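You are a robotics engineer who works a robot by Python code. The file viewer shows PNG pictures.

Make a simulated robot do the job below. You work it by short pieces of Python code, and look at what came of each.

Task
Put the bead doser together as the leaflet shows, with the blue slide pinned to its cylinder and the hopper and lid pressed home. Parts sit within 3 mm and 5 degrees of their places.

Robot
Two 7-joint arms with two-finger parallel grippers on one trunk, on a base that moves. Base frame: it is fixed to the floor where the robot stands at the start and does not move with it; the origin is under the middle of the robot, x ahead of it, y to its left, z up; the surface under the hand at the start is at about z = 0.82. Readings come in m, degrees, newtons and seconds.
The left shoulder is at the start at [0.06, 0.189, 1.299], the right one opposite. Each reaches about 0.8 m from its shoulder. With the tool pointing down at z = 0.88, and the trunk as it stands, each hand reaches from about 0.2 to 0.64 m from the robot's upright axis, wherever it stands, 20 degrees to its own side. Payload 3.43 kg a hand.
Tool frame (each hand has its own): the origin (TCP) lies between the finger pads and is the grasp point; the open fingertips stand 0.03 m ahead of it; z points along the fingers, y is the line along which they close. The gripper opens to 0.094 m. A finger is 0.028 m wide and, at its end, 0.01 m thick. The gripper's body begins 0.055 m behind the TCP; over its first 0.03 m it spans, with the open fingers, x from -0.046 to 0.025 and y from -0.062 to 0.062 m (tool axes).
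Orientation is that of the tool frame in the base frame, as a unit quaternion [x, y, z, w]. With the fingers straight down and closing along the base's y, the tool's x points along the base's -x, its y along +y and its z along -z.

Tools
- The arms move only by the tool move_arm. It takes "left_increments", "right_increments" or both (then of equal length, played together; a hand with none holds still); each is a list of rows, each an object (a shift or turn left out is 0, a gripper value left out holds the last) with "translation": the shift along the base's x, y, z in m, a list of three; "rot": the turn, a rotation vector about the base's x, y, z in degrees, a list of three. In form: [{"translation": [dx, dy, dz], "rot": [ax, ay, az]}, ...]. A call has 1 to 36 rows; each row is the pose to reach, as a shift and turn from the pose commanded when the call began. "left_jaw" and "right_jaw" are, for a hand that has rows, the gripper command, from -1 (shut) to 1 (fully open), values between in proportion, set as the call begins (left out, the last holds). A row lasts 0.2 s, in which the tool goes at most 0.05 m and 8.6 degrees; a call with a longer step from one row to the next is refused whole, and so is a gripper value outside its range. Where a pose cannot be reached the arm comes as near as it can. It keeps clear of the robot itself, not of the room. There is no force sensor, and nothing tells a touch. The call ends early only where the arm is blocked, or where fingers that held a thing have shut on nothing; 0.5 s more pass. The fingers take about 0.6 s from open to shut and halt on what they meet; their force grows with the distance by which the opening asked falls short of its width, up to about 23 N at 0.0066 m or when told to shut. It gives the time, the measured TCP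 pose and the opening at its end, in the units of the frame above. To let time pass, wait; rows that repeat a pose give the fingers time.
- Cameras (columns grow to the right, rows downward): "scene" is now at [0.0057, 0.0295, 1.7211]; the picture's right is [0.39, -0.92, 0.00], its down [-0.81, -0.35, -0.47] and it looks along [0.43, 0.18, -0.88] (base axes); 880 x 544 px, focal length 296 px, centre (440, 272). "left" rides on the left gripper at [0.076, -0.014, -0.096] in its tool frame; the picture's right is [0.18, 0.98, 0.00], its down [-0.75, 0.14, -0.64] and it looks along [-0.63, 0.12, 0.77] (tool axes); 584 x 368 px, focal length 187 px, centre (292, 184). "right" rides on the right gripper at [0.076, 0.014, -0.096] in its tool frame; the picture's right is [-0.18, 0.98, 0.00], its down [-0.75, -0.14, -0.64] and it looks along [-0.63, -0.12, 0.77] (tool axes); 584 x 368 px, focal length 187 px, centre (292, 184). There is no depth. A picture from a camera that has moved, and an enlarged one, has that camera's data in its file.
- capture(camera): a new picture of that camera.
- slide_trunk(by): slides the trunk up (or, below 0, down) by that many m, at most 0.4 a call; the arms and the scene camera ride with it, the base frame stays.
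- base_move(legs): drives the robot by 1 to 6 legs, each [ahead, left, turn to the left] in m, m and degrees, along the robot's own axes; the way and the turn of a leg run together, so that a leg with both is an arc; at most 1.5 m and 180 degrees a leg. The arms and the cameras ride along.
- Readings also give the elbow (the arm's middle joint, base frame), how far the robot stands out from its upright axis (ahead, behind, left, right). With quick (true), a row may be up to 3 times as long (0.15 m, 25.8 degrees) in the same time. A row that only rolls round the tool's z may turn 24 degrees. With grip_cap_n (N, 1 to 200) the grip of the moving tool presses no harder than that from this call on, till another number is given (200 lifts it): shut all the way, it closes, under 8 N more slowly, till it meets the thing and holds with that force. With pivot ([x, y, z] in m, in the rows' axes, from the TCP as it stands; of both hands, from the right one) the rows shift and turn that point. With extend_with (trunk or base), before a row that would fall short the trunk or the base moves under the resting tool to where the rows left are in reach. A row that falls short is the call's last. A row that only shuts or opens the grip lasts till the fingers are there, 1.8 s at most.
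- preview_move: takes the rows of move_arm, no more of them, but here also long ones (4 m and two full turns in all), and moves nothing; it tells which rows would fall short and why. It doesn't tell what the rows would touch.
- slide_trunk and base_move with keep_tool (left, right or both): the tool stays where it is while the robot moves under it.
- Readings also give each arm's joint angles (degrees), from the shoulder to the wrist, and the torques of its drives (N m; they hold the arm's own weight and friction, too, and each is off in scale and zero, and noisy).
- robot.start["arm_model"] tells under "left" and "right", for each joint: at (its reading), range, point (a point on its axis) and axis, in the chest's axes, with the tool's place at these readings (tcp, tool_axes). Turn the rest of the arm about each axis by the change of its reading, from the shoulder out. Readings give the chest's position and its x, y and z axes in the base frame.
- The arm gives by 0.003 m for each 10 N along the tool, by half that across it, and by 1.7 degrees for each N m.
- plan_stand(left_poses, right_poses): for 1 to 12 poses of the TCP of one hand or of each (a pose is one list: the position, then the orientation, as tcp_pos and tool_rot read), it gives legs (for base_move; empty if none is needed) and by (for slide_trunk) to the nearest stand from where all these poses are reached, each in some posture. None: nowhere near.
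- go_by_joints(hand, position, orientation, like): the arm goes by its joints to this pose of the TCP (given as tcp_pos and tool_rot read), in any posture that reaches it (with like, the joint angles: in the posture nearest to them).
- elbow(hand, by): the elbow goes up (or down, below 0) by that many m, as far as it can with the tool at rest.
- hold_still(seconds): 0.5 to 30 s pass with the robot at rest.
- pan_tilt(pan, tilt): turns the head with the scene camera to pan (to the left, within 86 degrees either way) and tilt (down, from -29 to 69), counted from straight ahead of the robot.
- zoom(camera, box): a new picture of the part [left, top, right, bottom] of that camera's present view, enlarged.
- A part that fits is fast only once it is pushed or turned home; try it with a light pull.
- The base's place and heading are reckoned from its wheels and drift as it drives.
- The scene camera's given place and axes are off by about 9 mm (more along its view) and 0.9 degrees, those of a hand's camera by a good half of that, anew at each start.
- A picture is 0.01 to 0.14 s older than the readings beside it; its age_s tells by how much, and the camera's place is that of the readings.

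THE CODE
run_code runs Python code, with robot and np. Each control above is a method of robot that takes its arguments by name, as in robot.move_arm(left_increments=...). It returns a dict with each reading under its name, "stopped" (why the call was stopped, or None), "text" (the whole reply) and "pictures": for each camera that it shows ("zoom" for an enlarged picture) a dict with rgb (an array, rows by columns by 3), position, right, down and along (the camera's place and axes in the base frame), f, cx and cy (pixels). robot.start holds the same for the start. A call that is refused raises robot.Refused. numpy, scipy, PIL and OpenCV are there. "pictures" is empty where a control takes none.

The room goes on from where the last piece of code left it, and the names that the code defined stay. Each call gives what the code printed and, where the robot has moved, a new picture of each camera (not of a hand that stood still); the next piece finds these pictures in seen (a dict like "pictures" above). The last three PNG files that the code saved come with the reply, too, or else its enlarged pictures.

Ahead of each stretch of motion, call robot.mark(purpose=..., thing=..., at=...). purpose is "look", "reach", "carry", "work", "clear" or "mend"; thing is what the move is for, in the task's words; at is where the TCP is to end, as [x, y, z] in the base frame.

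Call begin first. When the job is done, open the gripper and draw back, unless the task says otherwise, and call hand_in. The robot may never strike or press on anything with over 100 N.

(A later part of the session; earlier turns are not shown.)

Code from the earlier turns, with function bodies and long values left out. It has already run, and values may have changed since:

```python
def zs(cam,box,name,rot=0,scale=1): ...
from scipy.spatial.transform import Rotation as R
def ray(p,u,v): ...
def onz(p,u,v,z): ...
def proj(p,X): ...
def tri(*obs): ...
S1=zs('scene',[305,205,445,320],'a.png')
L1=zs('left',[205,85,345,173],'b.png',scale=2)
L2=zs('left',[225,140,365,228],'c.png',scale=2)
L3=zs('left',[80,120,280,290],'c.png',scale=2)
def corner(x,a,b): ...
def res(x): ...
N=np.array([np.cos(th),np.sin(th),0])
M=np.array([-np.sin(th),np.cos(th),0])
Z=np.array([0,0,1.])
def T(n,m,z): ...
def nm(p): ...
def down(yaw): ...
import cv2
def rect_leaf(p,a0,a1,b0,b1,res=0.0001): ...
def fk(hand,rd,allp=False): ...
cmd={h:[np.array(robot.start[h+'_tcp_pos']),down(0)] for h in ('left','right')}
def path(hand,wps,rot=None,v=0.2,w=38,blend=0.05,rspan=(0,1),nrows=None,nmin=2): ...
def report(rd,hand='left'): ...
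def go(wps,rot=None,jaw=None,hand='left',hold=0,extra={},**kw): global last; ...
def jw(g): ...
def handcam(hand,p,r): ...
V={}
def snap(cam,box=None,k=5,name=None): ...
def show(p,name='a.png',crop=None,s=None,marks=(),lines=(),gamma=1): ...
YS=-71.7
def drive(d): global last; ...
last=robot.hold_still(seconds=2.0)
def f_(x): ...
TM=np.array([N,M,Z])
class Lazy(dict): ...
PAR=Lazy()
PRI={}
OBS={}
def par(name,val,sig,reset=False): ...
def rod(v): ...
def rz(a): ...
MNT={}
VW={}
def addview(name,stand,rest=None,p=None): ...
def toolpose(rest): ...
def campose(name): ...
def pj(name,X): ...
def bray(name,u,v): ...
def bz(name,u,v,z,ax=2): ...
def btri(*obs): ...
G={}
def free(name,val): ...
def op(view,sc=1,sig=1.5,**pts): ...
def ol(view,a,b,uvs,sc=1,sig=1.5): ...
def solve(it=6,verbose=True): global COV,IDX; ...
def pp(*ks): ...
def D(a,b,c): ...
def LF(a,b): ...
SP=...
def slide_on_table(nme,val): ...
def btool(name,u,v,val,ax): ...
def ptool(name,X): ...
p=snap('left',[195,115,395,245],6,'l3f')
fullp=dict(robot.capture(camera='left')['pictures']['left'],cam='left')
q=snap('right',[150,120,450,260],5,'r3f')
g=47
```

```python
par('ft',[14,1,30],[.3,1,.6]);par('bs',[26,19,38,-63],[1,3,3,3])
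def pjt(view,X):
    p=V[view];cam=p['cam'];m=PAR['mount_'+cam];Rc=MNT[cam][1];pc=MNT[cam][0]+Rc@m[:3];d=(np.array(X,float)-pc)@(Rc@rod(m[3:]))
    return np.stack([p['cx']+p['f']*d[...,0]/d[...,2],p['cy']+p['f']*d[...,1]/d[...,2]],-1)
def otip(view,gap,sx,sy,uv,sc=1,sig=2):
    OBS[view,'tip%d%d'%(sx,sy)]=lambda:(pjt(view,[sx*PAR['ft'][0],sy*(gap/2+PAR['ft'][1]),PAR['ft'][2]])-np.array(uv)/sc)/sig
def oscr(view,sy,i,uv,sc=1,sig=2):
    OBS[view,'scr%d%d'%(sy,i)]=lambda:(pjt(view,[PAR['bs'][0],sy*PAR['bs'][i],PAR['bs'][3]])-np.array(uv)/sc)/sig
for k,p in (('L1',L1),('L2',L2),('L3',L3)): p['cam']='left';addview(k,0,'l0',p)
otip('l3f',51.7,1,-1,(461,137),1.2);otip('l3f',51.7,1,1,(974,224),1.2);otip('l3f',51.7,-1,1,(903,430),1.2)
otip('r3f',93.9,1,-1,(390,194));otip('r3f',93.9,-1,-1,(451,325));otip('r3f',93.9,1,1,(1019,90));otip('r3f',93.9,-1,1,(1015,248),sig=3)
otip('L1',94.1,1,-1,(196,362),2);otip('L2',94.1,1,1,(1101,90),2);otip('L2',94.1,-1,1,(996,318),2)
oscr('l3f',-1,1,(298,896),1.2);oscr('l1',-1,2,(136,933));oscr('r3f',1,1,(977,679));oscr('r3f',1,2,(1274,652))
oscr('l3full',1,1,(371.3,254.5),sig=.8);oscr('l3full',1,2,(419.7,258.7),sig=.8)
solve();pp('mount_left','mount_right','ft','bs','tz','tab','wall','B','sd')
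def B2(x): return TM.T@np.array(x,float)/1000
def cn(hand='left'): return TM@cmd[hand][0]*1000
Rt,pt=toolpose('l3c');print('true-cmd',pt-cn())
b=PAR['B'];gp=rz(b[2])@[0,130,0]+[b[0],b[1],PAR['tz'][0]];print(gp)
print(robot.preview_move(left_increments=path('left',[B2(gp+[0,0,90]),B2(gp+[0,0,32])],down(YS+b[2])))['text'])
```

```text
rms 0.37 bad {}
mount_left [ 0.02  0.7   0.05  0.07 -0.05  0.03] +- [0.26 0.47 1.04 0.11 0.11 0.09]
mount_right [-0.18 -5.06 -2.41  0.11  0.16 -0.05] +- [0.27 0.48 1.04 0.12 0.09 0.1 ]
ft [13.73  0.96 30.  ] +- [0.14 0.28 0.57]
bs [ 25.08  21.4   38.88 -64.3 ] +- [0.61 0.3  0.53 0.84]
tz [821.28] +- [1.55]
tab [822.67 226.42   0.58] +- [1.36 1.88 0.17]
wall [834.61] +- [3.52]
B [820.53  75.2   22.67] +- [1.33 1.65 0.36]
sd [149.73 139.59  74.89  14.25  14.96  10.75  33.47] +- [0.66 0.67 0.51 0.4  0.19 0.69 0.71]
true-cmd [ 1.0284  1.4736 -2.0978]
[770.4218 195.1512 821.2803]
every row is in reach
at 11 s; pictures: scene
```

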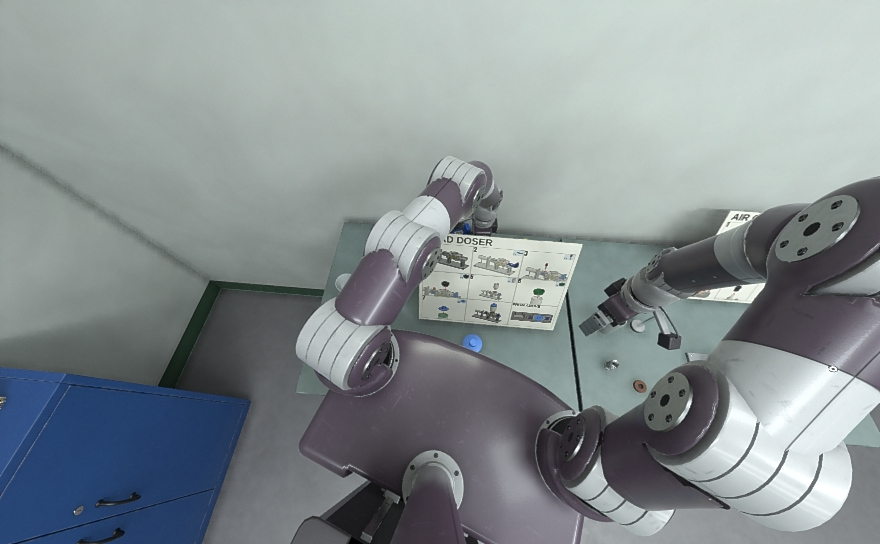

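```python
def mark(purpose,thing,x): robot.mark(purpose=purpose,thing=thing,at=[float(v) for v in B2(x)])
def gon(wps,yaw=None,**kw):
    rot=kw.pop('rot',None)
    return go([B2(x) for x in wps],rot if yaw is None else down(YS+yaw),**kw)
off=np.array([1.0,1.5,-2.1])
mark('reach','blue slide',gp+[0,0,32.5]-off)
gon([gp+[0,0,55]-off],22.5)
p=snap('left',[190,20,420,235],5,'l4');addview('l4',1)
show(p,'a.png',s=1,gamma=0.7,marks=pj('l4',[G['B'+k]() for k in SP]))
```

```text
t 12.9 stopped None gap 0.0517
 cmd nm [0.7694 0.1937 0.8784] read-cmd mm [ 3.6  1.  -0.9] fk-cmd [3.7 0.  0. ] rot err nm [-0.16 -0.01  0.27] [-0.01 -0.12  0.15]
 q [9.4, 84.2, 7.1, 50.9, 0.1, 37.6, -58.7] tau [-0.3, -19.14, -9.08, -4.08, 0.0, 0.06, -0.02] chest [0.1124, 0.1541, 1.2983] base [0.1097, 0.1513, 0.3] trunk [-0.871, 0.119]
l4 cam-tcp [ 1.3 -0.7  0.1] [-0.01 -0.16  0.02] fk-tcp [ 0.1 -0.9  0.9] cmd-tcp [-3.6 -1.   0.9] [ 0.16  0.01 -0.27]
a.png crop [0, 0, 1150, 1075] scale 1
at 13 s; pictures: scene, left, a.png
```

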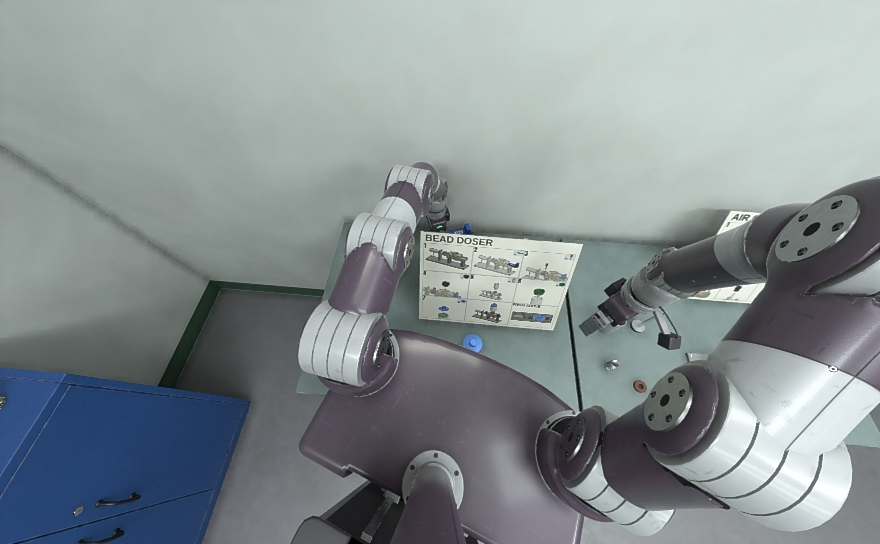

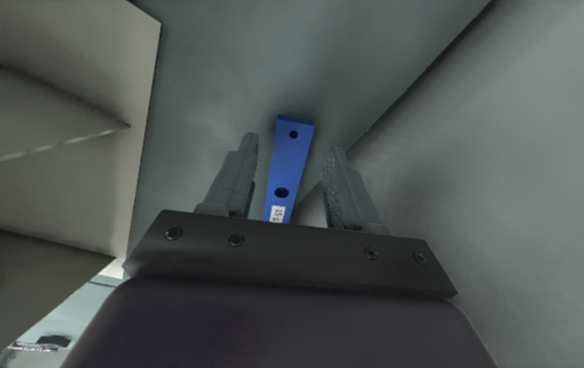

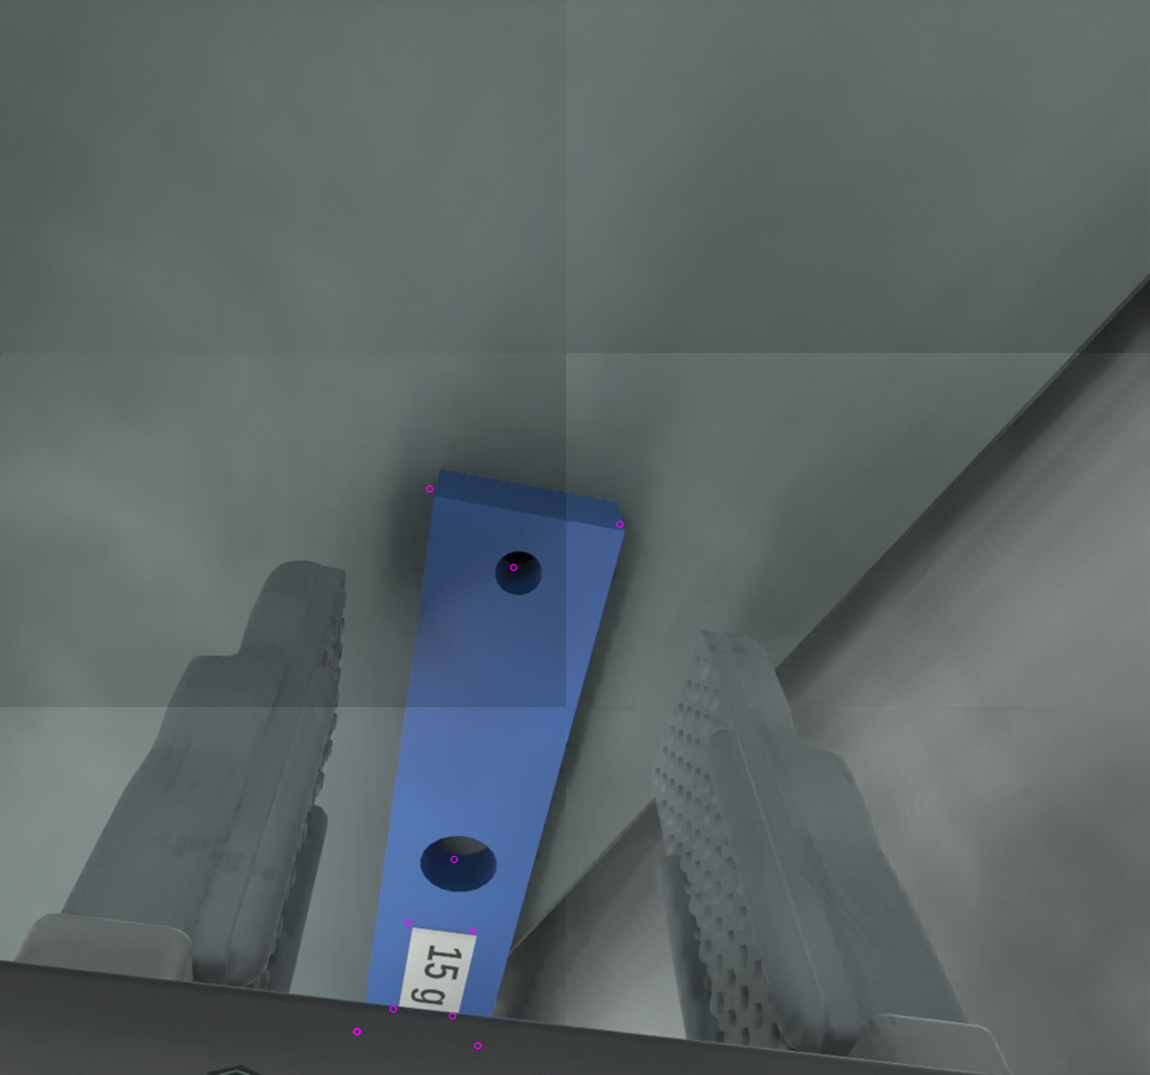

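```python
SP['unn']=lambda d:(-d[4],d[0],0);SP['unf']=lambda d:(d[4],d[0],0)
slide_on_table('A',[719,40,4.5]);slide_on_table('B',[820,76,23])
op('l4',Bnn=(435,496),Bnf=(625,531),Bunn=(440,469),Bunf=(618,502.5),Bh=(518.5,573.5),Bb=(458.5,864.5),Bl2n=(412,927),Bl2f=(477,936))
ol('l4','Bnn','Brn',[(366,1000)]);ol('l4','Bnf','Brf',[(493,1015)]);ol('l4','tfa','tfb',[(1149,281),(785,669),(520,943)],sig=2)
solve();pp('mount_left','tz','B','sd','n_l4')
Rt,pt=toolpose('l4');print('true',pt,'true-cmd',pt-cn(),R.from_matrix(Rt@(TM@cmd['left'][1].as_matrix()).T).as_rotvec(degrees=True))
b=PAR['B'];gp=rz(b[2])@[0,130,0]+[b[0],b[1],PAR['tz'][0]];print(gp)
```

```text
rms 0.38 bad {}
mount_left [-0.01  0.68 -0.04  0.07 -0.04  0.07] +- [0.26 0.46 1.02 0.1  0.1  0.09]
tz [821.24] +- [1.33]
B [820.73  75.19  22.77] +- [1.12 1.56 0.19]
sd [149.72 139.62  74.96  14.29  14.92  11.26  33.8 ] +- [0.54 0.53 0.41 0.39 0.11 0.43 0.62]
n_l4 [-0.74 -0.03 -0.45  0.01  0.02 -0.02] +- [0.58 0.63 0.64 0.1  0.1  0.09]
true [771.5371 194.1392 877.1119] true-cmd [ 2.1154  0.488  -1.2684] [-0.1579 -0.0622  0.4256]
[770.4232 195.0663 821.2433]
at 13 s; pictures: none, as the robot has not moved
```

```python
off=pt-cn()
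def grip(j,cap=None,hand='left'):
    global last
    a={hand+'_increments':[{}],hand+'_jaw':float(j)}
    if cap: a['grip_cap_n']=cap
    last=robot.move_arm(**a);report(last,hand)
    if last['stopped']: print(last['text'])
gon([gp+[0,0,32.5]-off],22.4,v=0.06)
grip(-1)
p=snap('left',[220,80,360,235],5,'l5');addview('l5',1)
show(p,'a.png',s=1,gamma=0.7,marks=pj('l5',[G['B'+k]() for k in SP]))
```

```text
t 13.9 stopped None gap 0.0517
 cmd nm [0.7683 0.1946 0.855 ] read-cmd mm [ 2.8  1.2 -3. ] fk-cmd [ 2.3  0.5 -1.5] rot err nm [0.07 0.25 0.27] [0.04 0.18 0.25]
 q [9.5, 89.4, 6.0, 46.6, 0.1, 38.1, -58.8] tau [0.05, -19.85, -8.69, -3.66, 0.02, 0.0, -0.07] chest [0.1125, 0.1542, 1.2984] base [0.1097, 0.1513, 0.3] trunk [-0.871, 0.119]
t 14.9 stopped None gap 0.0295
 cmd nm [0.7683 0.1946 0.855 ] read-cmd mm [ 3.1  1.2 -1.9] fk-cmd [ 1.8  0.5 -1.3] rot err nm [-0.01  0.32  0.27] [0.05 0.27 0.25]
 q [9.5, 89.4, 6.0, 46.6, 0.1, 38.2, -58.8] tau [-0.37, -18.63, -9.25, -4.29, -0.02, 0.11, 0.05] chest [0.1123, 0.1541, 1.2984] base [0.1097, 0.1513, 0.3] trunk [-0.871, 0.119]
l5 cam-tcp [-0.9 -0.   1. ] [-0.08  0.03  0.13] fk-tcp [-1.2 -0.7  0.6] cmd-tcp [-3.1 -1.2  1.9] [ 0.01 -0.32 -0.27]
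a.png crop [0, 0, 700, 775] scale 1
at 15 s; pictures: scene, left, a.png
```

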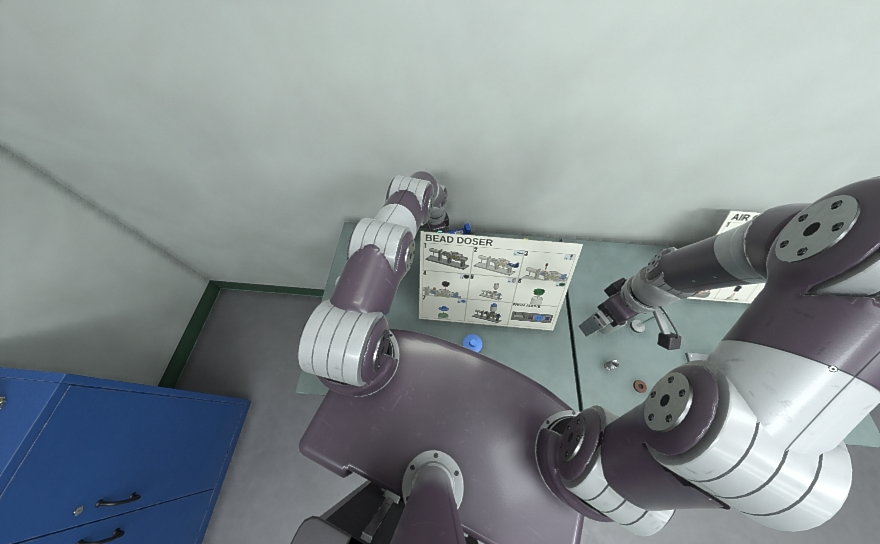

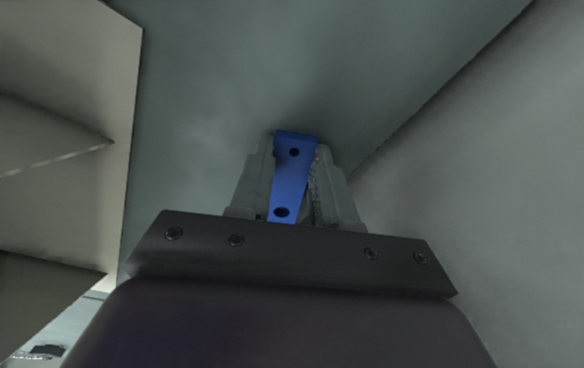

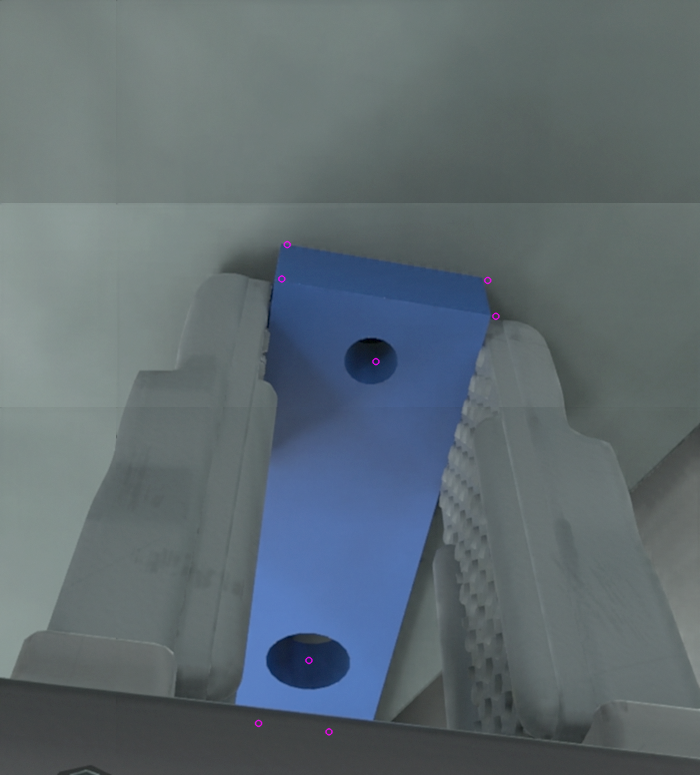

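```python
z0=cn()[2]
mark('mend','blue slide',[728,212,z0])
gon([[748,203,z0+5],[728,212,z0]],0.3,v=0.1,w=25,blend=0.03)
p=snap('left',[220,80,360,235],5,'l6');addview('l6',1)
show(p,'b.png',s=1,gamma=0.7)
assert last['left_finger_gap']>0.027 and not last['stopped']
mark('reach','blue slide',[729,89,z0+14])
grip(jw(0.052))
gon([[729,89,z0+22]],v=0.15)
p=snap('left',[220,0,400,200],5,'l7');addview('l7',1)
show(p,'a.png',s=1,gamma=0.7)
```

```text
t 16.5 stopped None gap 0.0295
 cmd nm [0.728 0.212 0.855] read-cmd mm [ 1.7  1.3 -2.5] fk-cmd [ 1.6  0.6 -1.5] rot err nm [0.09 0.07 0.36] [0.21 0.05 0.4 ]
 q [10.8, 78.9, 14.4, 60.2, -0.3, 26.5, -81.7] tau [-0.08, -18.49, -8.48, -3.24, 0.01, 0.11, 0.0] chest [0.1123, 0.1541, 1.2984] base [0.1097, 0.1513, 0.3] trunk [-0.871, 0.119]
l6 cam-tcp [ 0.3 -0.5  1.3] [-0.12 -0.01  0.14] fk-tcp [-0.1 -0.7  1.1] cmd-tcp [-1.7 -1.3  2.5] [-0.09 -0.07 -0.36]
b.png crop [0, 0, 700, 775] scale 1
t 17.0 stopped None gap 0.0516
 cmd nm [0.728 0.212 0.855] read-cmd mm [ 1.6  1.1 -2.5] fk-cmd [ 2.4  0.5 -0.7] rot err nm [0.09 0.07 0.36] [0.22 0.05 0.41]
 q [10.8, 78.9, 14.3, 60.1, -0.3, 26.7, -81.7] tau [-0.03, -18.36, -8.33, -3.3, 0.04, 0.05, -0.01] chest [0.1123, 0.1541, 1.2984] base [0.1097, 0.1513, 0.3] trunk [-0.871, 0.119]
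t 19.2 stopped None gap 0.0516
 cmd nm [0.729 0.089 0.877] read-cmd mm [ 2.9  1.5 -1.5] fk-cmd [ 2.6  0.9 -1.2] rot err nm [0.12 0.23 0.36] [0.25 0.11 0.4 ]
 q [-3.3, 81.2, 10.2, 54.0, -0.2, 34.7, -67.7] tau [0.08, -18.62, -9.07, -3.89, 0.05, 0.04, -0.05] chest [0.1124, 0.1536, 1.2983] base [0.1097, 0.1513, 0.3] trunk [-0.871, 0.119]
l7 cam-tcp [0.4 0.9 0.7] [-0.01 -0.09  0.21] fk-tcp [-0.3 -0.6  0.4] cmd-tcp [-2.9 -1.5  1.5] [-0.12 -0.23 -0.36]
a.png crop [0, 0, 900, 1000] scale 1
at 19 s; pictures: scene, left, b.png, a.png
```

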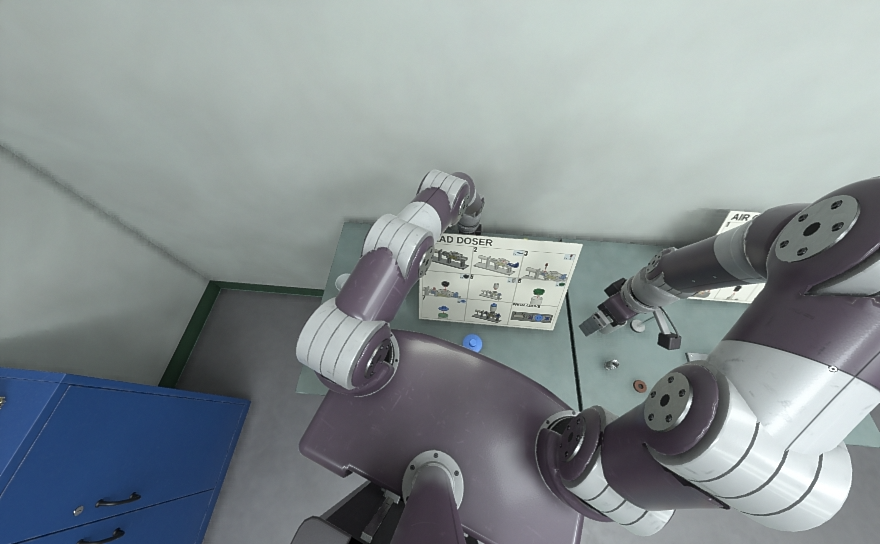

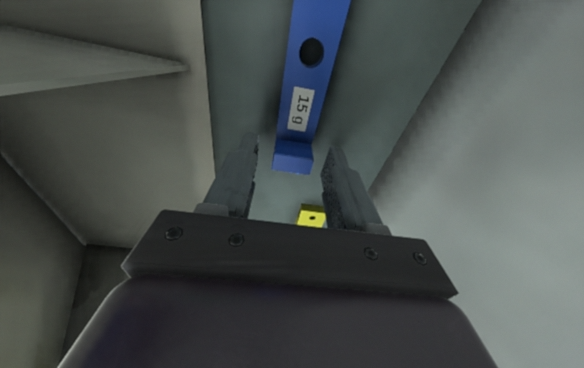

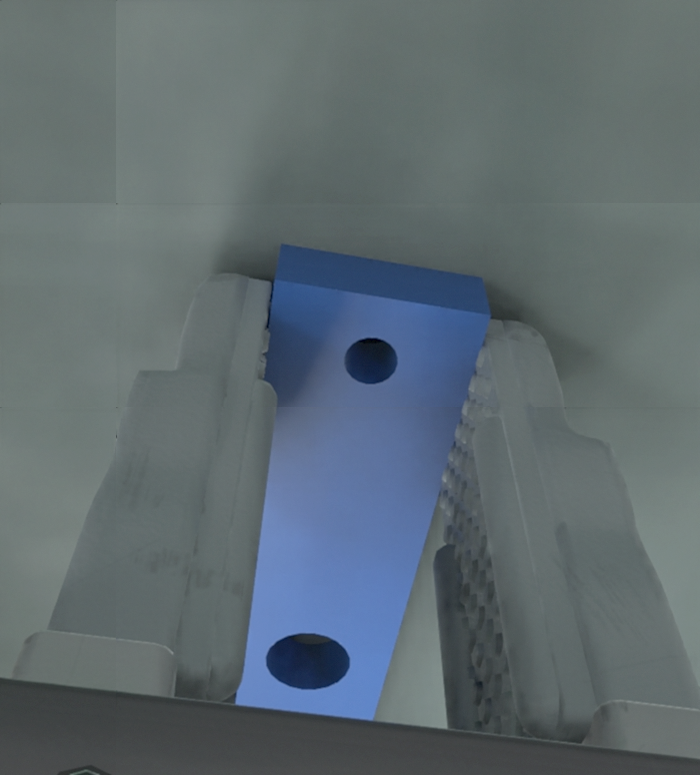

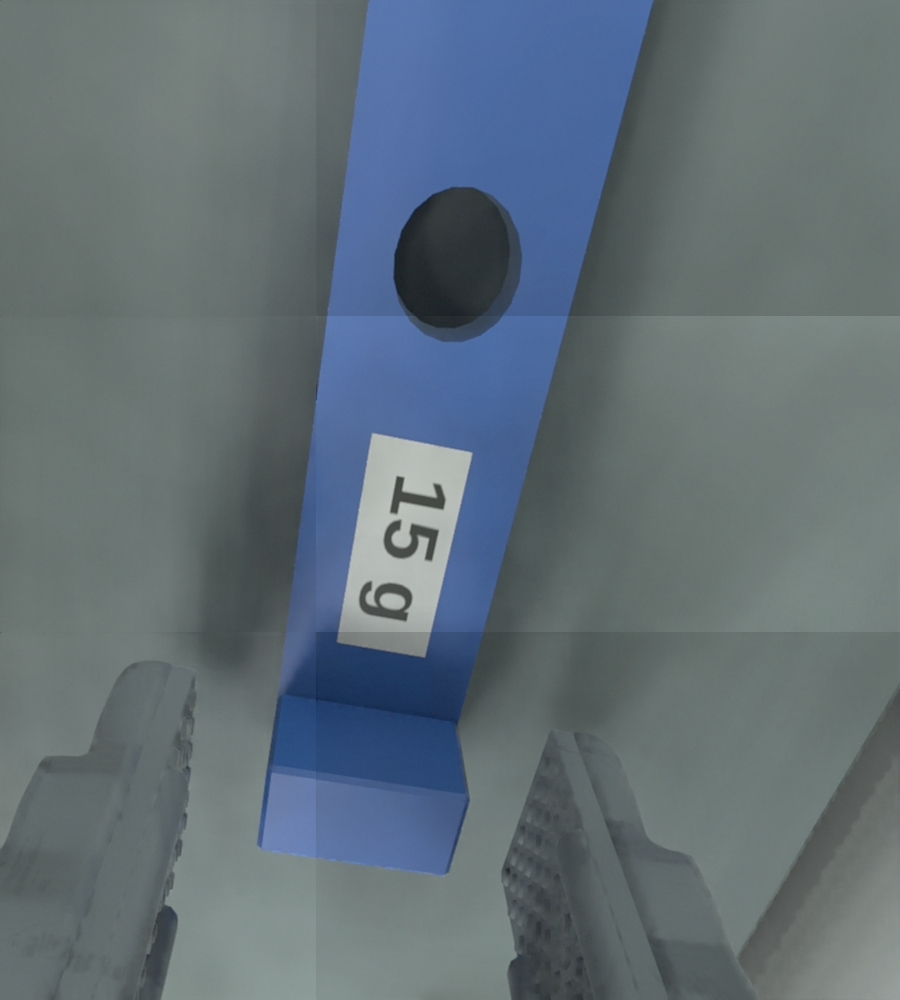

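```python
slide_on_table('C',[731,83,0.6])
op('l7',Cb=(457.5,267),Cl2n=(372.5,433),Cl2f=(472.5,452.5),Cl1n=(337,642),Cl1f=(425.5,657.5))
op('l7',sig=3,Crn=(279,694),Crf=(460,722),Ctbn=(258,849),Ctbf=(448,876))
ol('l7','Cnn','Crn',[(368.5,0),(327,320),(286,640)]);ol('l7','Cnf','Crf',[(653,0),(568,316),(483,632)])
op('l6',Cnn=(275.5,279),Cnf=(489.5,316.5),Cunn=(282,244),Cunf=(483,279.5),Ch=(371,361.5),Cb=(308,661.5))
solve();pp('tz','C','sd','lab')
show(V['r2'],'a.png',[430,600,900,900],3,gamma=0.8)
show(V['r1'],'b.png',[380,460,820,720],3,gamma=0.8)
show(V['s0'],'c.png',[290,420,620,660],4,gamma=0.8)
```

```text
rms 0.38 bad {}
tz [821.2] +- [1.21]
C [731.52  81.96   1.33] +- [1.09 1.51 0.2 ]
sd [149.69 139.62  74.87  14.48  14.93  11.35  34.1 ] +- [0.5  0.49 0.37 0.33 0.08 0.32 0.52]
lab [ 7.05 24.8  54.79] +- [0.09 0.29 0.32]
a.png crop [430, 600, 900, 900] scale 3
b.png crop [380, 460, 820, 720] scale 3
c.png crop [290, 420, 620, 660] scale 4
at 19 s; pictures: a.png, b.png, c.png
```

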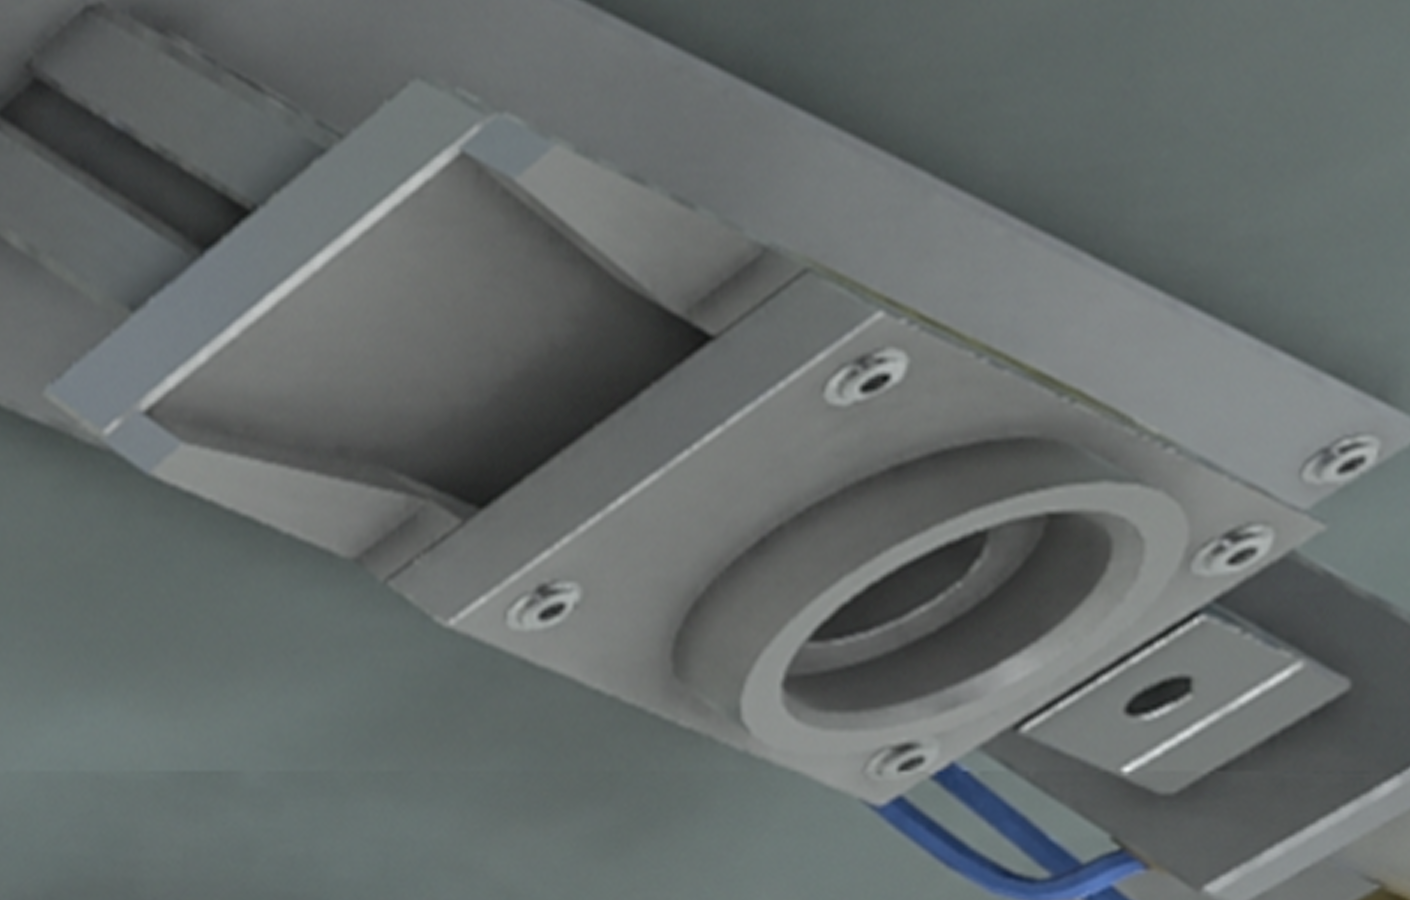

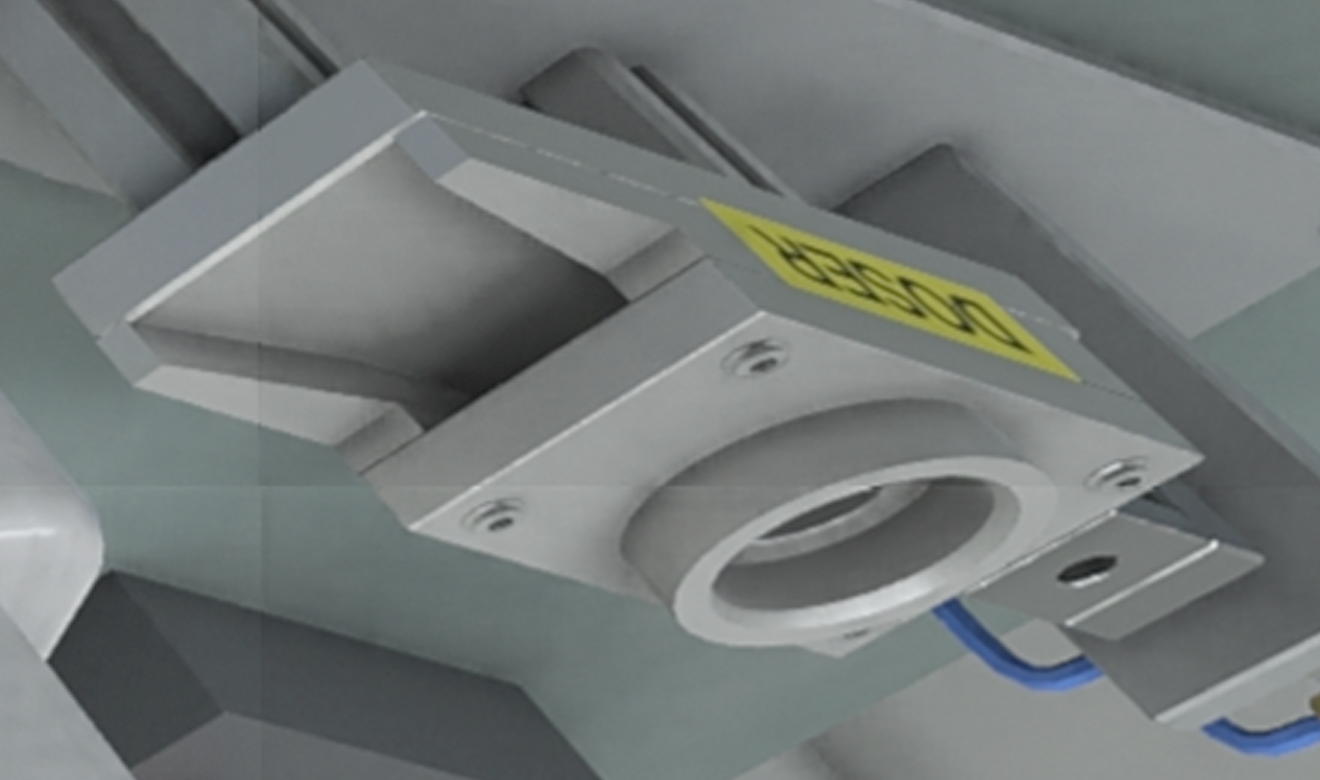

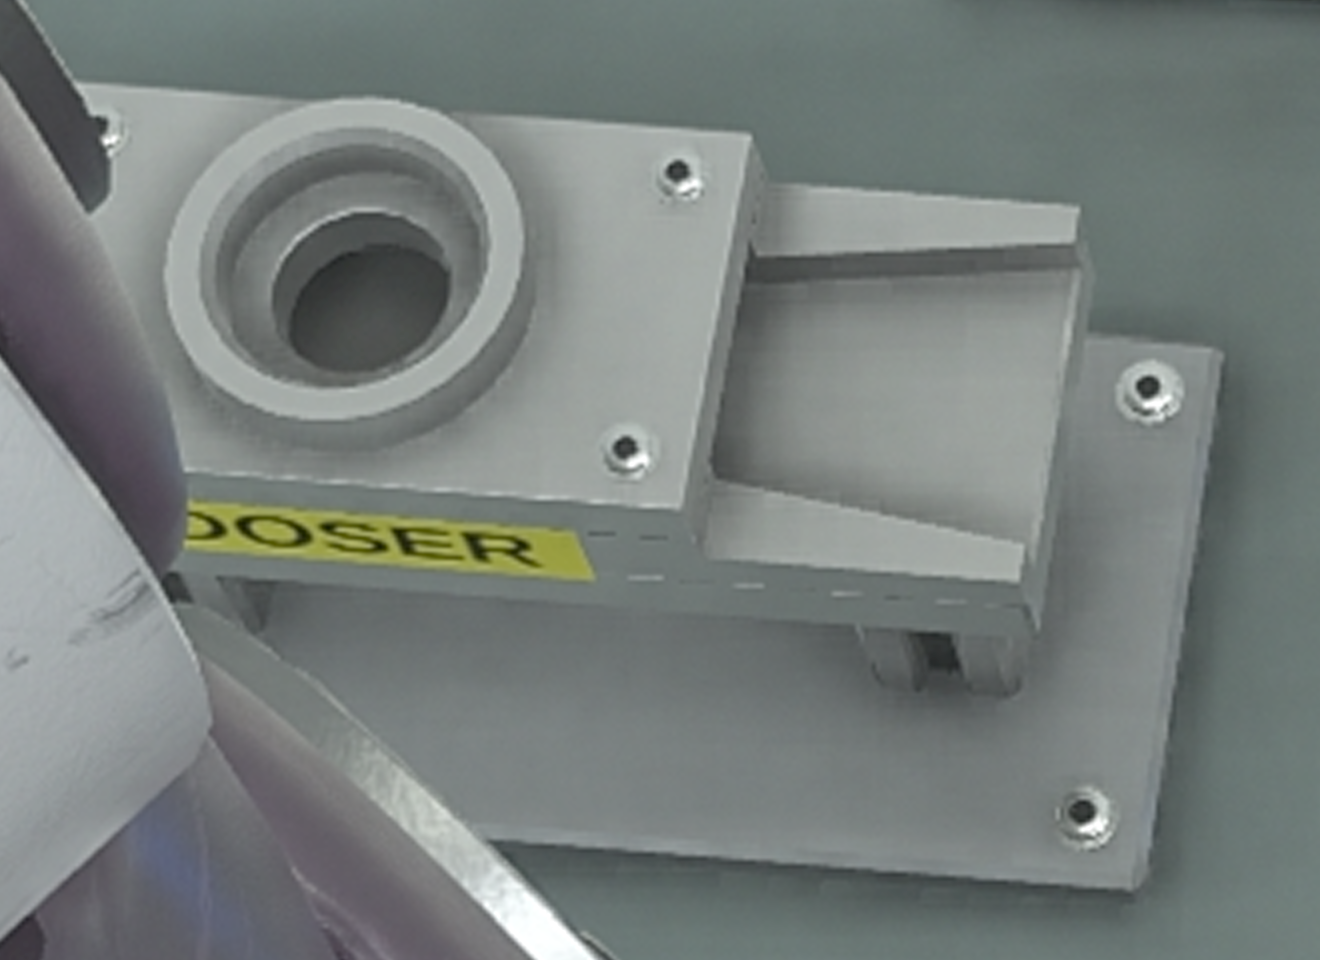

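```python
par('dw',[26,45,-85,15.5,20.5],[1,1,2,1,1]);par('dz',[58,68,76,80.5,90.5],5)
def dd(k,f): G[k]=lambda:D(*f(PAR['dw'],PAR['dz']))
for c,s in (('n',-1),('f',1)):
    dd('top_%sr'%c,lambda w,z,s=s:(s*w[0],-w[1],z[4]));dd('top_%sl'%c,lambda w,z,s=s:(s*w[0],w[1],z[4]))
    dd('roof_'+c,lambda w,z,s=s:(s*w[0],-w[1],z[3]));dd('slot_'+c,lambda w,z,s=s:(s*w[3],-w[1],z[3]))
    dd('wo_'+c,lambda w,z,s=s:(s*w[0],w[2],z[2]));dd('wi_'+c,lambda w,z,s=s:(s*w[4],w[2],z[2]));dd('wr_'+c,lambda w,z,s=s:(s*w[3],-w[1],z[2]));dd('wq_'+c,lambda w,z,s=s:(s*w[0],-w[1],z[2]))
    dd('so_'+c,lambda w,z,s=s:(s*w[0],w[2],z[1]));dd('si_'+c,lambda w,z,s=s:(s*w[4],w[2],z[1]));dd('sb_'+c,lambda w,z,s=s:(s*w[0],w[2],z[0]));dd('sr_'+c,lambda w,z,s=s:(s*w[3],-w[1],z[1]))
def opc(view,o,sc,sig=1.5,**pts): op(view,sig=sig,**{k:np.array(v)/sc+o for k,v in pts.items()})
opc('r2',[430,600],3,sig=1,top_nr=(889,314),top_fr=(449,625),top_nl=(1326,525),top_fl=(884,806),roof_n=(811,267),roof_f=(386,582),slot_n=(712,338),slot_f=(463,523),wo_n=(555,145),wi_n=(517,176),wo_f=(151,471),wi_f=(184,443),wr_n=(675,316),so_n=(499,112),si_n=(460,148),si_f=(141,413),so_f=(105,434),sb_n=(419,78),sb_f=(46,392),wq_f=(352,558))
opc('r2',[430,600],3,sig=.7,hs_nr=(876,382),hs_fr=(552,609),hs_nl=(1242,555),hs_fl=(911,764),pl_nl=(1351,464),clev=(1160,698))
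opc('r1',[380,460],3,sig=1,top_nr=(763,311),top_fr=(410,528),top_nl=(1203,459),roof_n=(707,257),roof_f=(359,473),slot_n=(629,304),slot_f=(427,431),wo_n=(470,158),wi_n=(436,181),wo_f=(133,385),wi_f=(161,366),wr_n=(602,276),so_n=(425,111),si_n=(392,135),si_f=(127,323),sb_n=(362,57),sb_f=(52,280),wq_f=(335,446),wq_n=(678,229),wr_f=(402,404))
opc('r1',[380,460],3,sig=.7,hs_nr=(762,365),hs_fr=(501,523),hs_nl=(1128,482),hs_fl=(856,634),clev=(1088,571))
opc('s0',[290,420],4,sig=1,top_nr=(681,509),top_fr=(751,133),wo_n=(1019,582),wi_n=(1025,545),wo_f=(1080,207),wi_f=(1076,243),sb_n=(1039,632))
opc('s0',[290,420],4,sig=.7,hs_nr=(626,448),hs_fr=(678,172),pl_nr=(1083,811),pl_fr=(1148,386))
op('l0',sig=1.5,top_nl=(364,232),top_fl=(397,360),top_fr=(177,390))
solve();pp('dos','dw','dz','hs','clev','ps','tz','C')
Rt,pt=toolpose('l7');print('true',pt,'true-cmd',pt-cn(),R.from_matrix(Rt@(TM@cmd['left'][1].as_matrix()).T).as_rotvec(degrees=True))
```

```text
rms 0.47 bad {('r1', 'pin'): np.float64(1.8)}
dos [372.97 259.67   0.55] +- [0.78 0.74 0.09]
dw [ 25.75  44.62 -84.79  15.16  21.08] +- [0.08 0.17 0.26 0.13 0.12]
dz [57.25 68.35 76.31 81.35 91.3 ] +- [0.86 0.85 0.83 0.83 0.83]
hs [18.99 36.98 92.83] +- [0.08 0.14 0.82]
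clev [64.92 87.79] +- [0.49 0.89]
ps [ 31.08 -86.   190.98   8.02] +- [0.18 0.32 0.65 0.94]
tz [820.77] +- [1.17]
C [731.46  81.49   1.34] +- [1.04 1.41 0.19]
true [730.8014  90.4135 875.6208] true-cmd [ 1.8014  1.4135 -1.3909] [0.1077 0.1807 0.6163]
at 19 s; pictures: none, as the robot has not moved
```

```python
off=pt-cn();b=PAR['C'];gp=rz(b[2])@[0,7.2,0]+[b[0],b[1],PAR['tz'][0]+41.5]
mark('reach','blue slide',gp-off)
gon([gp-off],0.7,v=0.05)
grip(-1)
p=snap('left',[220,0,400,200],5,'l8');addview('l8',1)
show(p,'b.png',s=1,gamma=0.7,marks=pj('l8',[G['C'+k]() for k in SP]))
assert last['left_finger_gap']>0.026
mark('carry','blue slide',[373,190,931])
c=cn()
gon([c+[0,0,150],[712,c[1],1165]],0.2,v=0.22)
p=snap('left',[220,0,400,200],5,'l9');addview('l9',1)
show(p,'a.png',s=1,gamma=0.7)
```

```text
t 19.9 stopped None gap 0.0516
 cmd nm [0.7295 0.0873 0.8637] read-cmd mm [ 2.9 -0.2 -1.1] fk-cmd [ 2.1  0.8 -0.9] rot err nm [ 0.12  0.23 -0.04] [0.29 0.21 0.01]
 q [-3.5, 84.2, 9.4, 51.4, -0.2, 35.2, -67.5] tau [0.0, -19.69, -8.76, -3.68, 0.03, 0.02, -0.05] chest [0.1126, 0.1536, 1.2983] base [0.1097, 0.1513, 0.3] trunk [-0.871, 0.119]
t 20.9 stopped None gap 0.0295
 cmd nm [0.7295 0.0873 0.8637] read-cmd mm [ 2.5 -0.  -0.9] fk-cmd [ 1.7  1.2 -0.7] rot err nm [0.37 0.27 0.38] [0.38 0.28 0.33]
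 q [-3.5, 84.2, 9.4, 51.4, -0.3, 35.3, -67.1] tau [0.02, -18.71, -8.73, -3.96, -0.04, 0.17, 0.02] chest [0.1124, 0.1536, 1.2984] base [0.1097, 0.1513, 0.3] trunk [-0.871, 0.119]
l8 cam-tcp [0.3 1.7 0.4] [-0.22 -0.03  0.05] fk-tcp [-0.8  1.2  0.2] cmd-tcp [-2.5  0.   0.9] [-0.37 -0.27 -0.38]
b.png crop [0, 0, 900, 1000] scale 1
t 23.3 stopped None gap 0.0295
 cmd nm [0.712  0.0873 1.165 ] read-cmd mm [ 3.9  0.4 -2. ] fk-cmd [ 3.4  0.4 -1.1] rot err nm [ 0.07 -0.09  0.46] [ 0.1  -0.16  0.41]
 q [-4.2, 39.6, 8.5, 78.1, -0.1, 53.6, -67.0] tau [-0.07, -16.73, -9.58, -4.96, 0.0, -0.03, -0.04] chest [0.1123, 0.1537, 1.2983] base [0.1097, 0.1513, 0.3] trunk [-0.871, 0.119]
l9 cam-tcp [-0.9  1.3  0.4] [-0.12  0.02  0.04] fk-tcp [-0.5  0.   0.9] cmd-tcp [-3.9 -0.4  2. ] [-0.07  0.09 -0.46]
a.png crop [0, 0, 900, 1000] scale 1
at 23 s; pictures: scene, left, b.png, a.png
```

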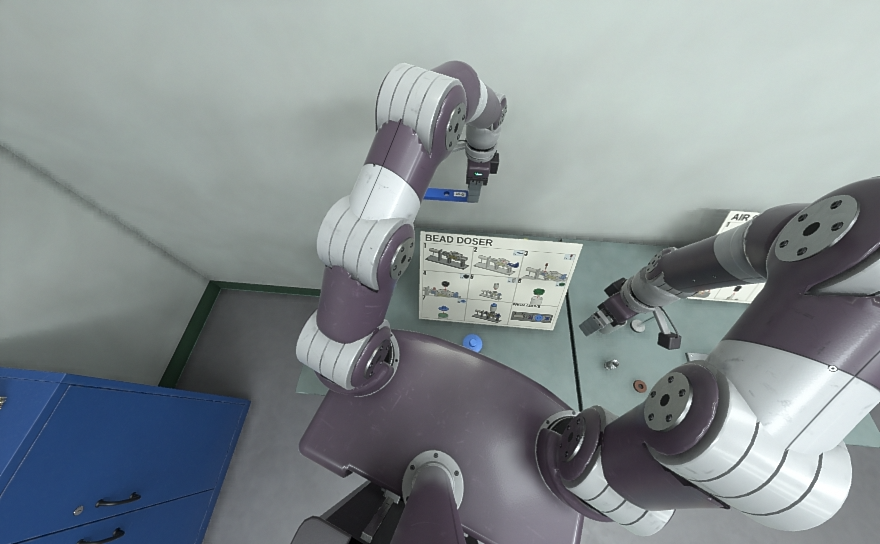

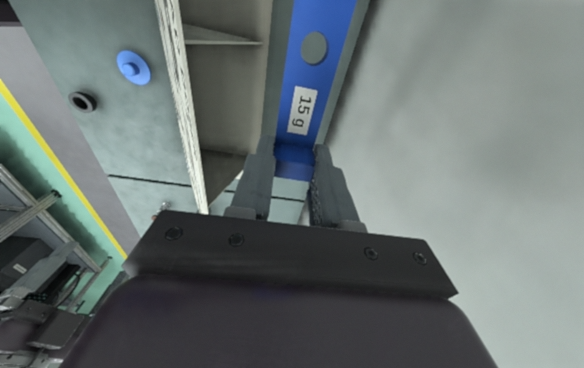

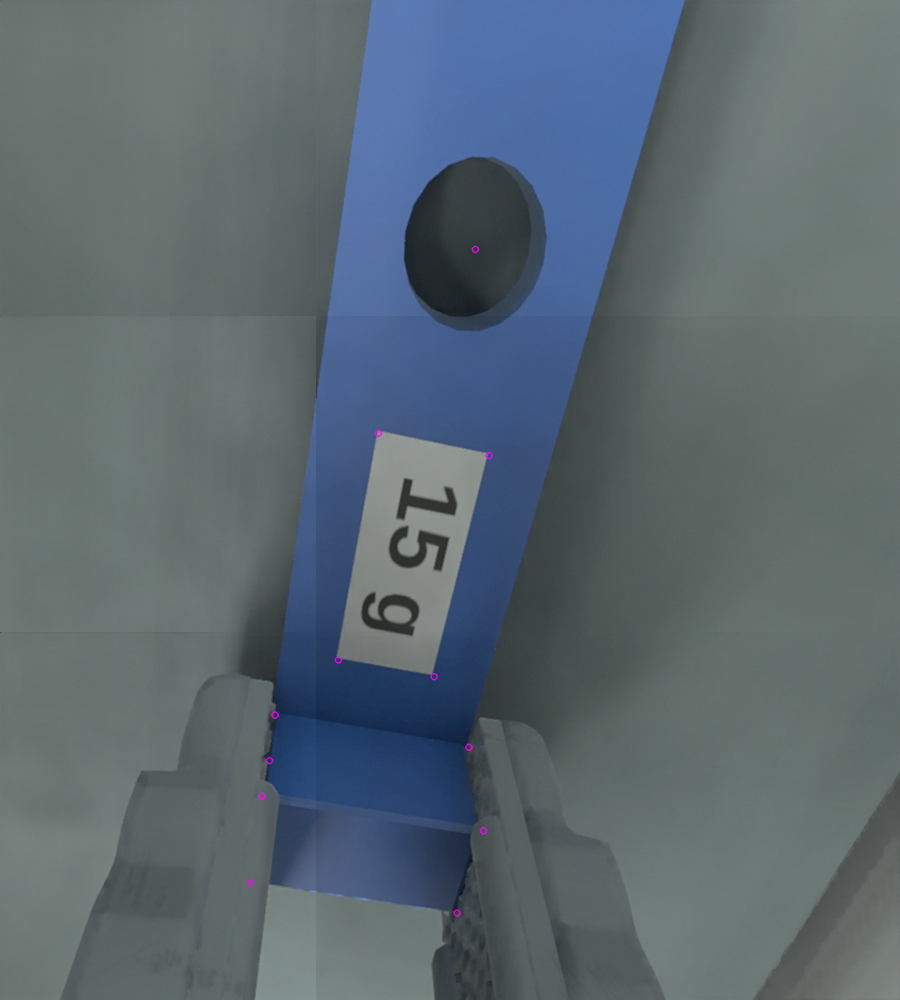

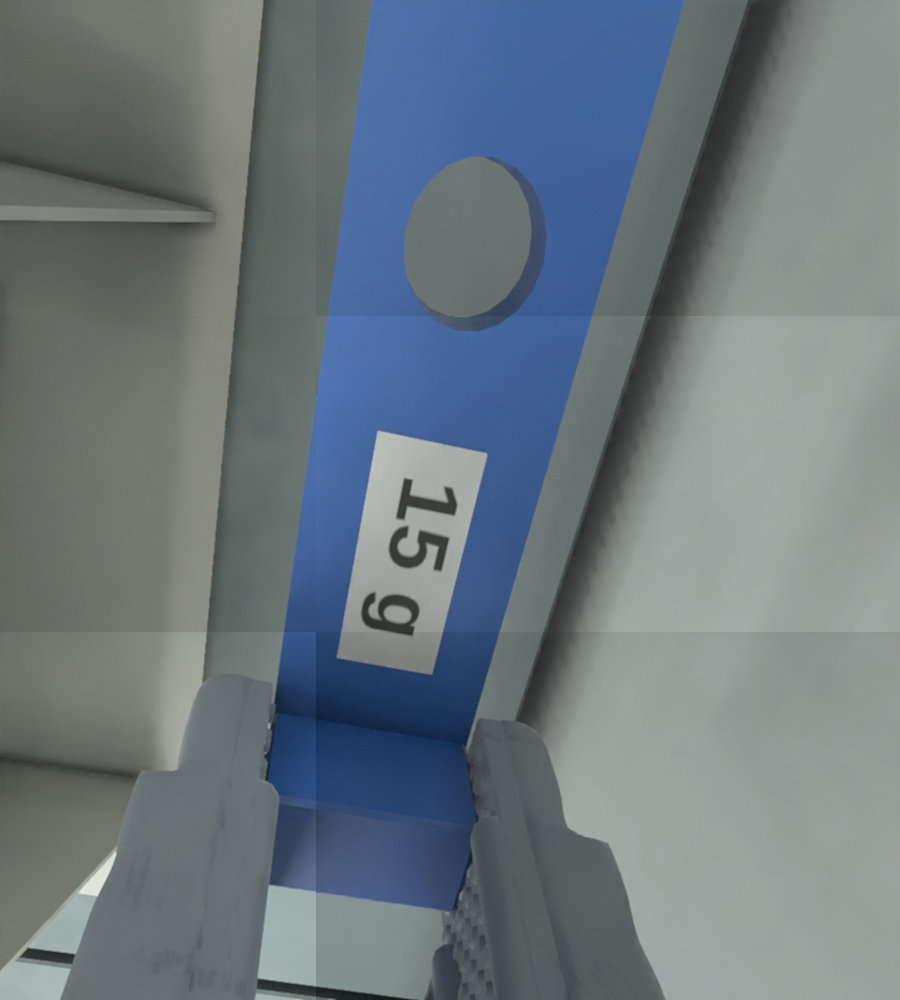

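```python
def drive(d):
    global last
    b0=np.array(last['robot x, y, heading'])
    last=robot.base_move(legs=[[float(d[0]),float(d[1]),0.0]])
    b1=np.array(last['robot x, y, heading'])
    for h in cmd:
        cmd[h][0]=cmd[h][0]+[b1[0]-b0[0],b1[1]-b0[1],0]
        report(last,h)
        f,fr=fk(h,last);q=R.from_quat(last[h+'_tool_rot'])
        dy=((q*cmd[h][1].inv()).as_rotvec(degrees=True)[2]+(fr*cmd[h][1].inv()).as_rotvec(degrees=True)[2])/2
        cmd[h]=[(f+np.array(last[h+'_tcp_pos']))/2,R.from_euler('z',dy,degrees=True)*cmd[h][1]]
drive(T(-0.135,-0.03,0))
assert not last['stopped']
par('stand2',[0,0,0],[5,5,.5])
snap('left',[60,0,420,235],4,'l10');addview('l10',2)
snap('scene',[320,180,600,350],5,'s10');addview('s10',2)
snap('right',[385,90,584,300],6,'r10');addview('r10',2)
w=[[385,15,1080],[373,15,946]]
print(robot.preview_move(left_increments=path('left',[B2(x) for x in w],down(YS+0.5),blend=0.12))['text'])
gon(w,0.5,blend=0.12)
p=snap('scene',[370,240,520,350],6,'s11');addview('s11',2);show(p,'a.png',s=1.5,marks=pj('s11',[G[k]() for k in ('pl_nr','pl_fr','wo_n','wo_f','knob','g00','g11')]))
p=snap('right',[385,90,584,300],6,'r11');addview('r11',2);show(p,'b.png',s=1,marks=pj('r11',[G[k]() for k in ('pl_nr','pl_fr','wo_n','wo_f','hs_nr','hs_fr','clev')]))
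```

```text
t 25.2 stopped None gap 0.0295
 cmd nm [0.5733 0.0605 1.165 ] read-cmd mm [ 6.8 -1.7 -2.7] fk-cmd [ 5.2 -2.7 -1.9] rot err nm [ 0.07 -0.09  0.3 ] [0.14 0.1  0.26]
 q [-4.2, 39.9, 8.4, 77.8, 0.0, 54.0, -67.1] tau [0.29, -16.62, -9.74, -5.31, 0.04, 0.11, -0.06] chest [-0.0088, 0.0836, 1.2976] base [-0.0136, 0.0823, 0.2] trunk [-0.871, 0.119]
t 25.2 stopped None gap 0.0939
 cmd nm [ 0.2789 -0.2497  1.1122] read-cmd mm [ 5.  -0.8 -0.2] fk-cmd [ 3.6 -1.3 -0.3] rot err nm [-0.1  -0.13 -0.1 ] [ 0.05 -0.19  0.07]
 q [8.4, 14.7, 23.3, 120.0, 0.1, 21.8, -58.5] tau [-0.45, -7.11, -5.01, -2.59, 0.0, -0.16, -0.08] chest [-0.0088, 0.0836, 1.2976] base [-0.0136, 0.0823, 0.2] trunk [-0.871, 0.119]
l10 cam-tcp [-0.9  0.1  2.4] [-0.15  0.18  0.19] fk-tcp [-1.6 -1.1  0.8] cmd-tcp [-0.8 -0.5  0.4] [-0.07  0.09 -0.02]
r10 cam-tcp [-1.2 -0.8  0.1] [ 0.17 -0.1   0.03] fk-tcp [-1.4 -0.5 -0.1] cmd-tcp [-0.7 -0.2 -0.1] [0.1  0.13 0.08]
every row is in reach
t 27.8 stopped None gap 0.0295
 cmd nm [0.373 0.015 0.946] read-cmd mm [2.2 1.2 1.9] fk-cmd [1.  0.5 1.5] rot err nm [ 0.07 -0.09  0.  ] [ 0.11  0.02 -0.04]
 q [-25.0, 42.7, 33.6, 98.2, 0.1, 5.5, -46.4] tau [0.37, -14.32, -7.2, -1.39, 0.1, 0.14, -0.08] chest [-0.0084, 0.0835, 1.2976] base [-0.0134, 0.0824, 0.2] trunk [-0.871, 0.119]
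a.png crop [0, 0, 900, 660] scale 1.5
r11 cam-tcp [-1.3 -0.8  0.2] [ 0.15  0.02 -0.11] fk-tcp [-1.3 -0.5 -0.1] cmd-tcp [-1.  -0.1  0. ] [ 0.09  0.24 -0.07]
b.png crop [0, 0, 1194, 1260] scale 1
at 28 s; pictures: scene, right, left, a.png, b.png
```

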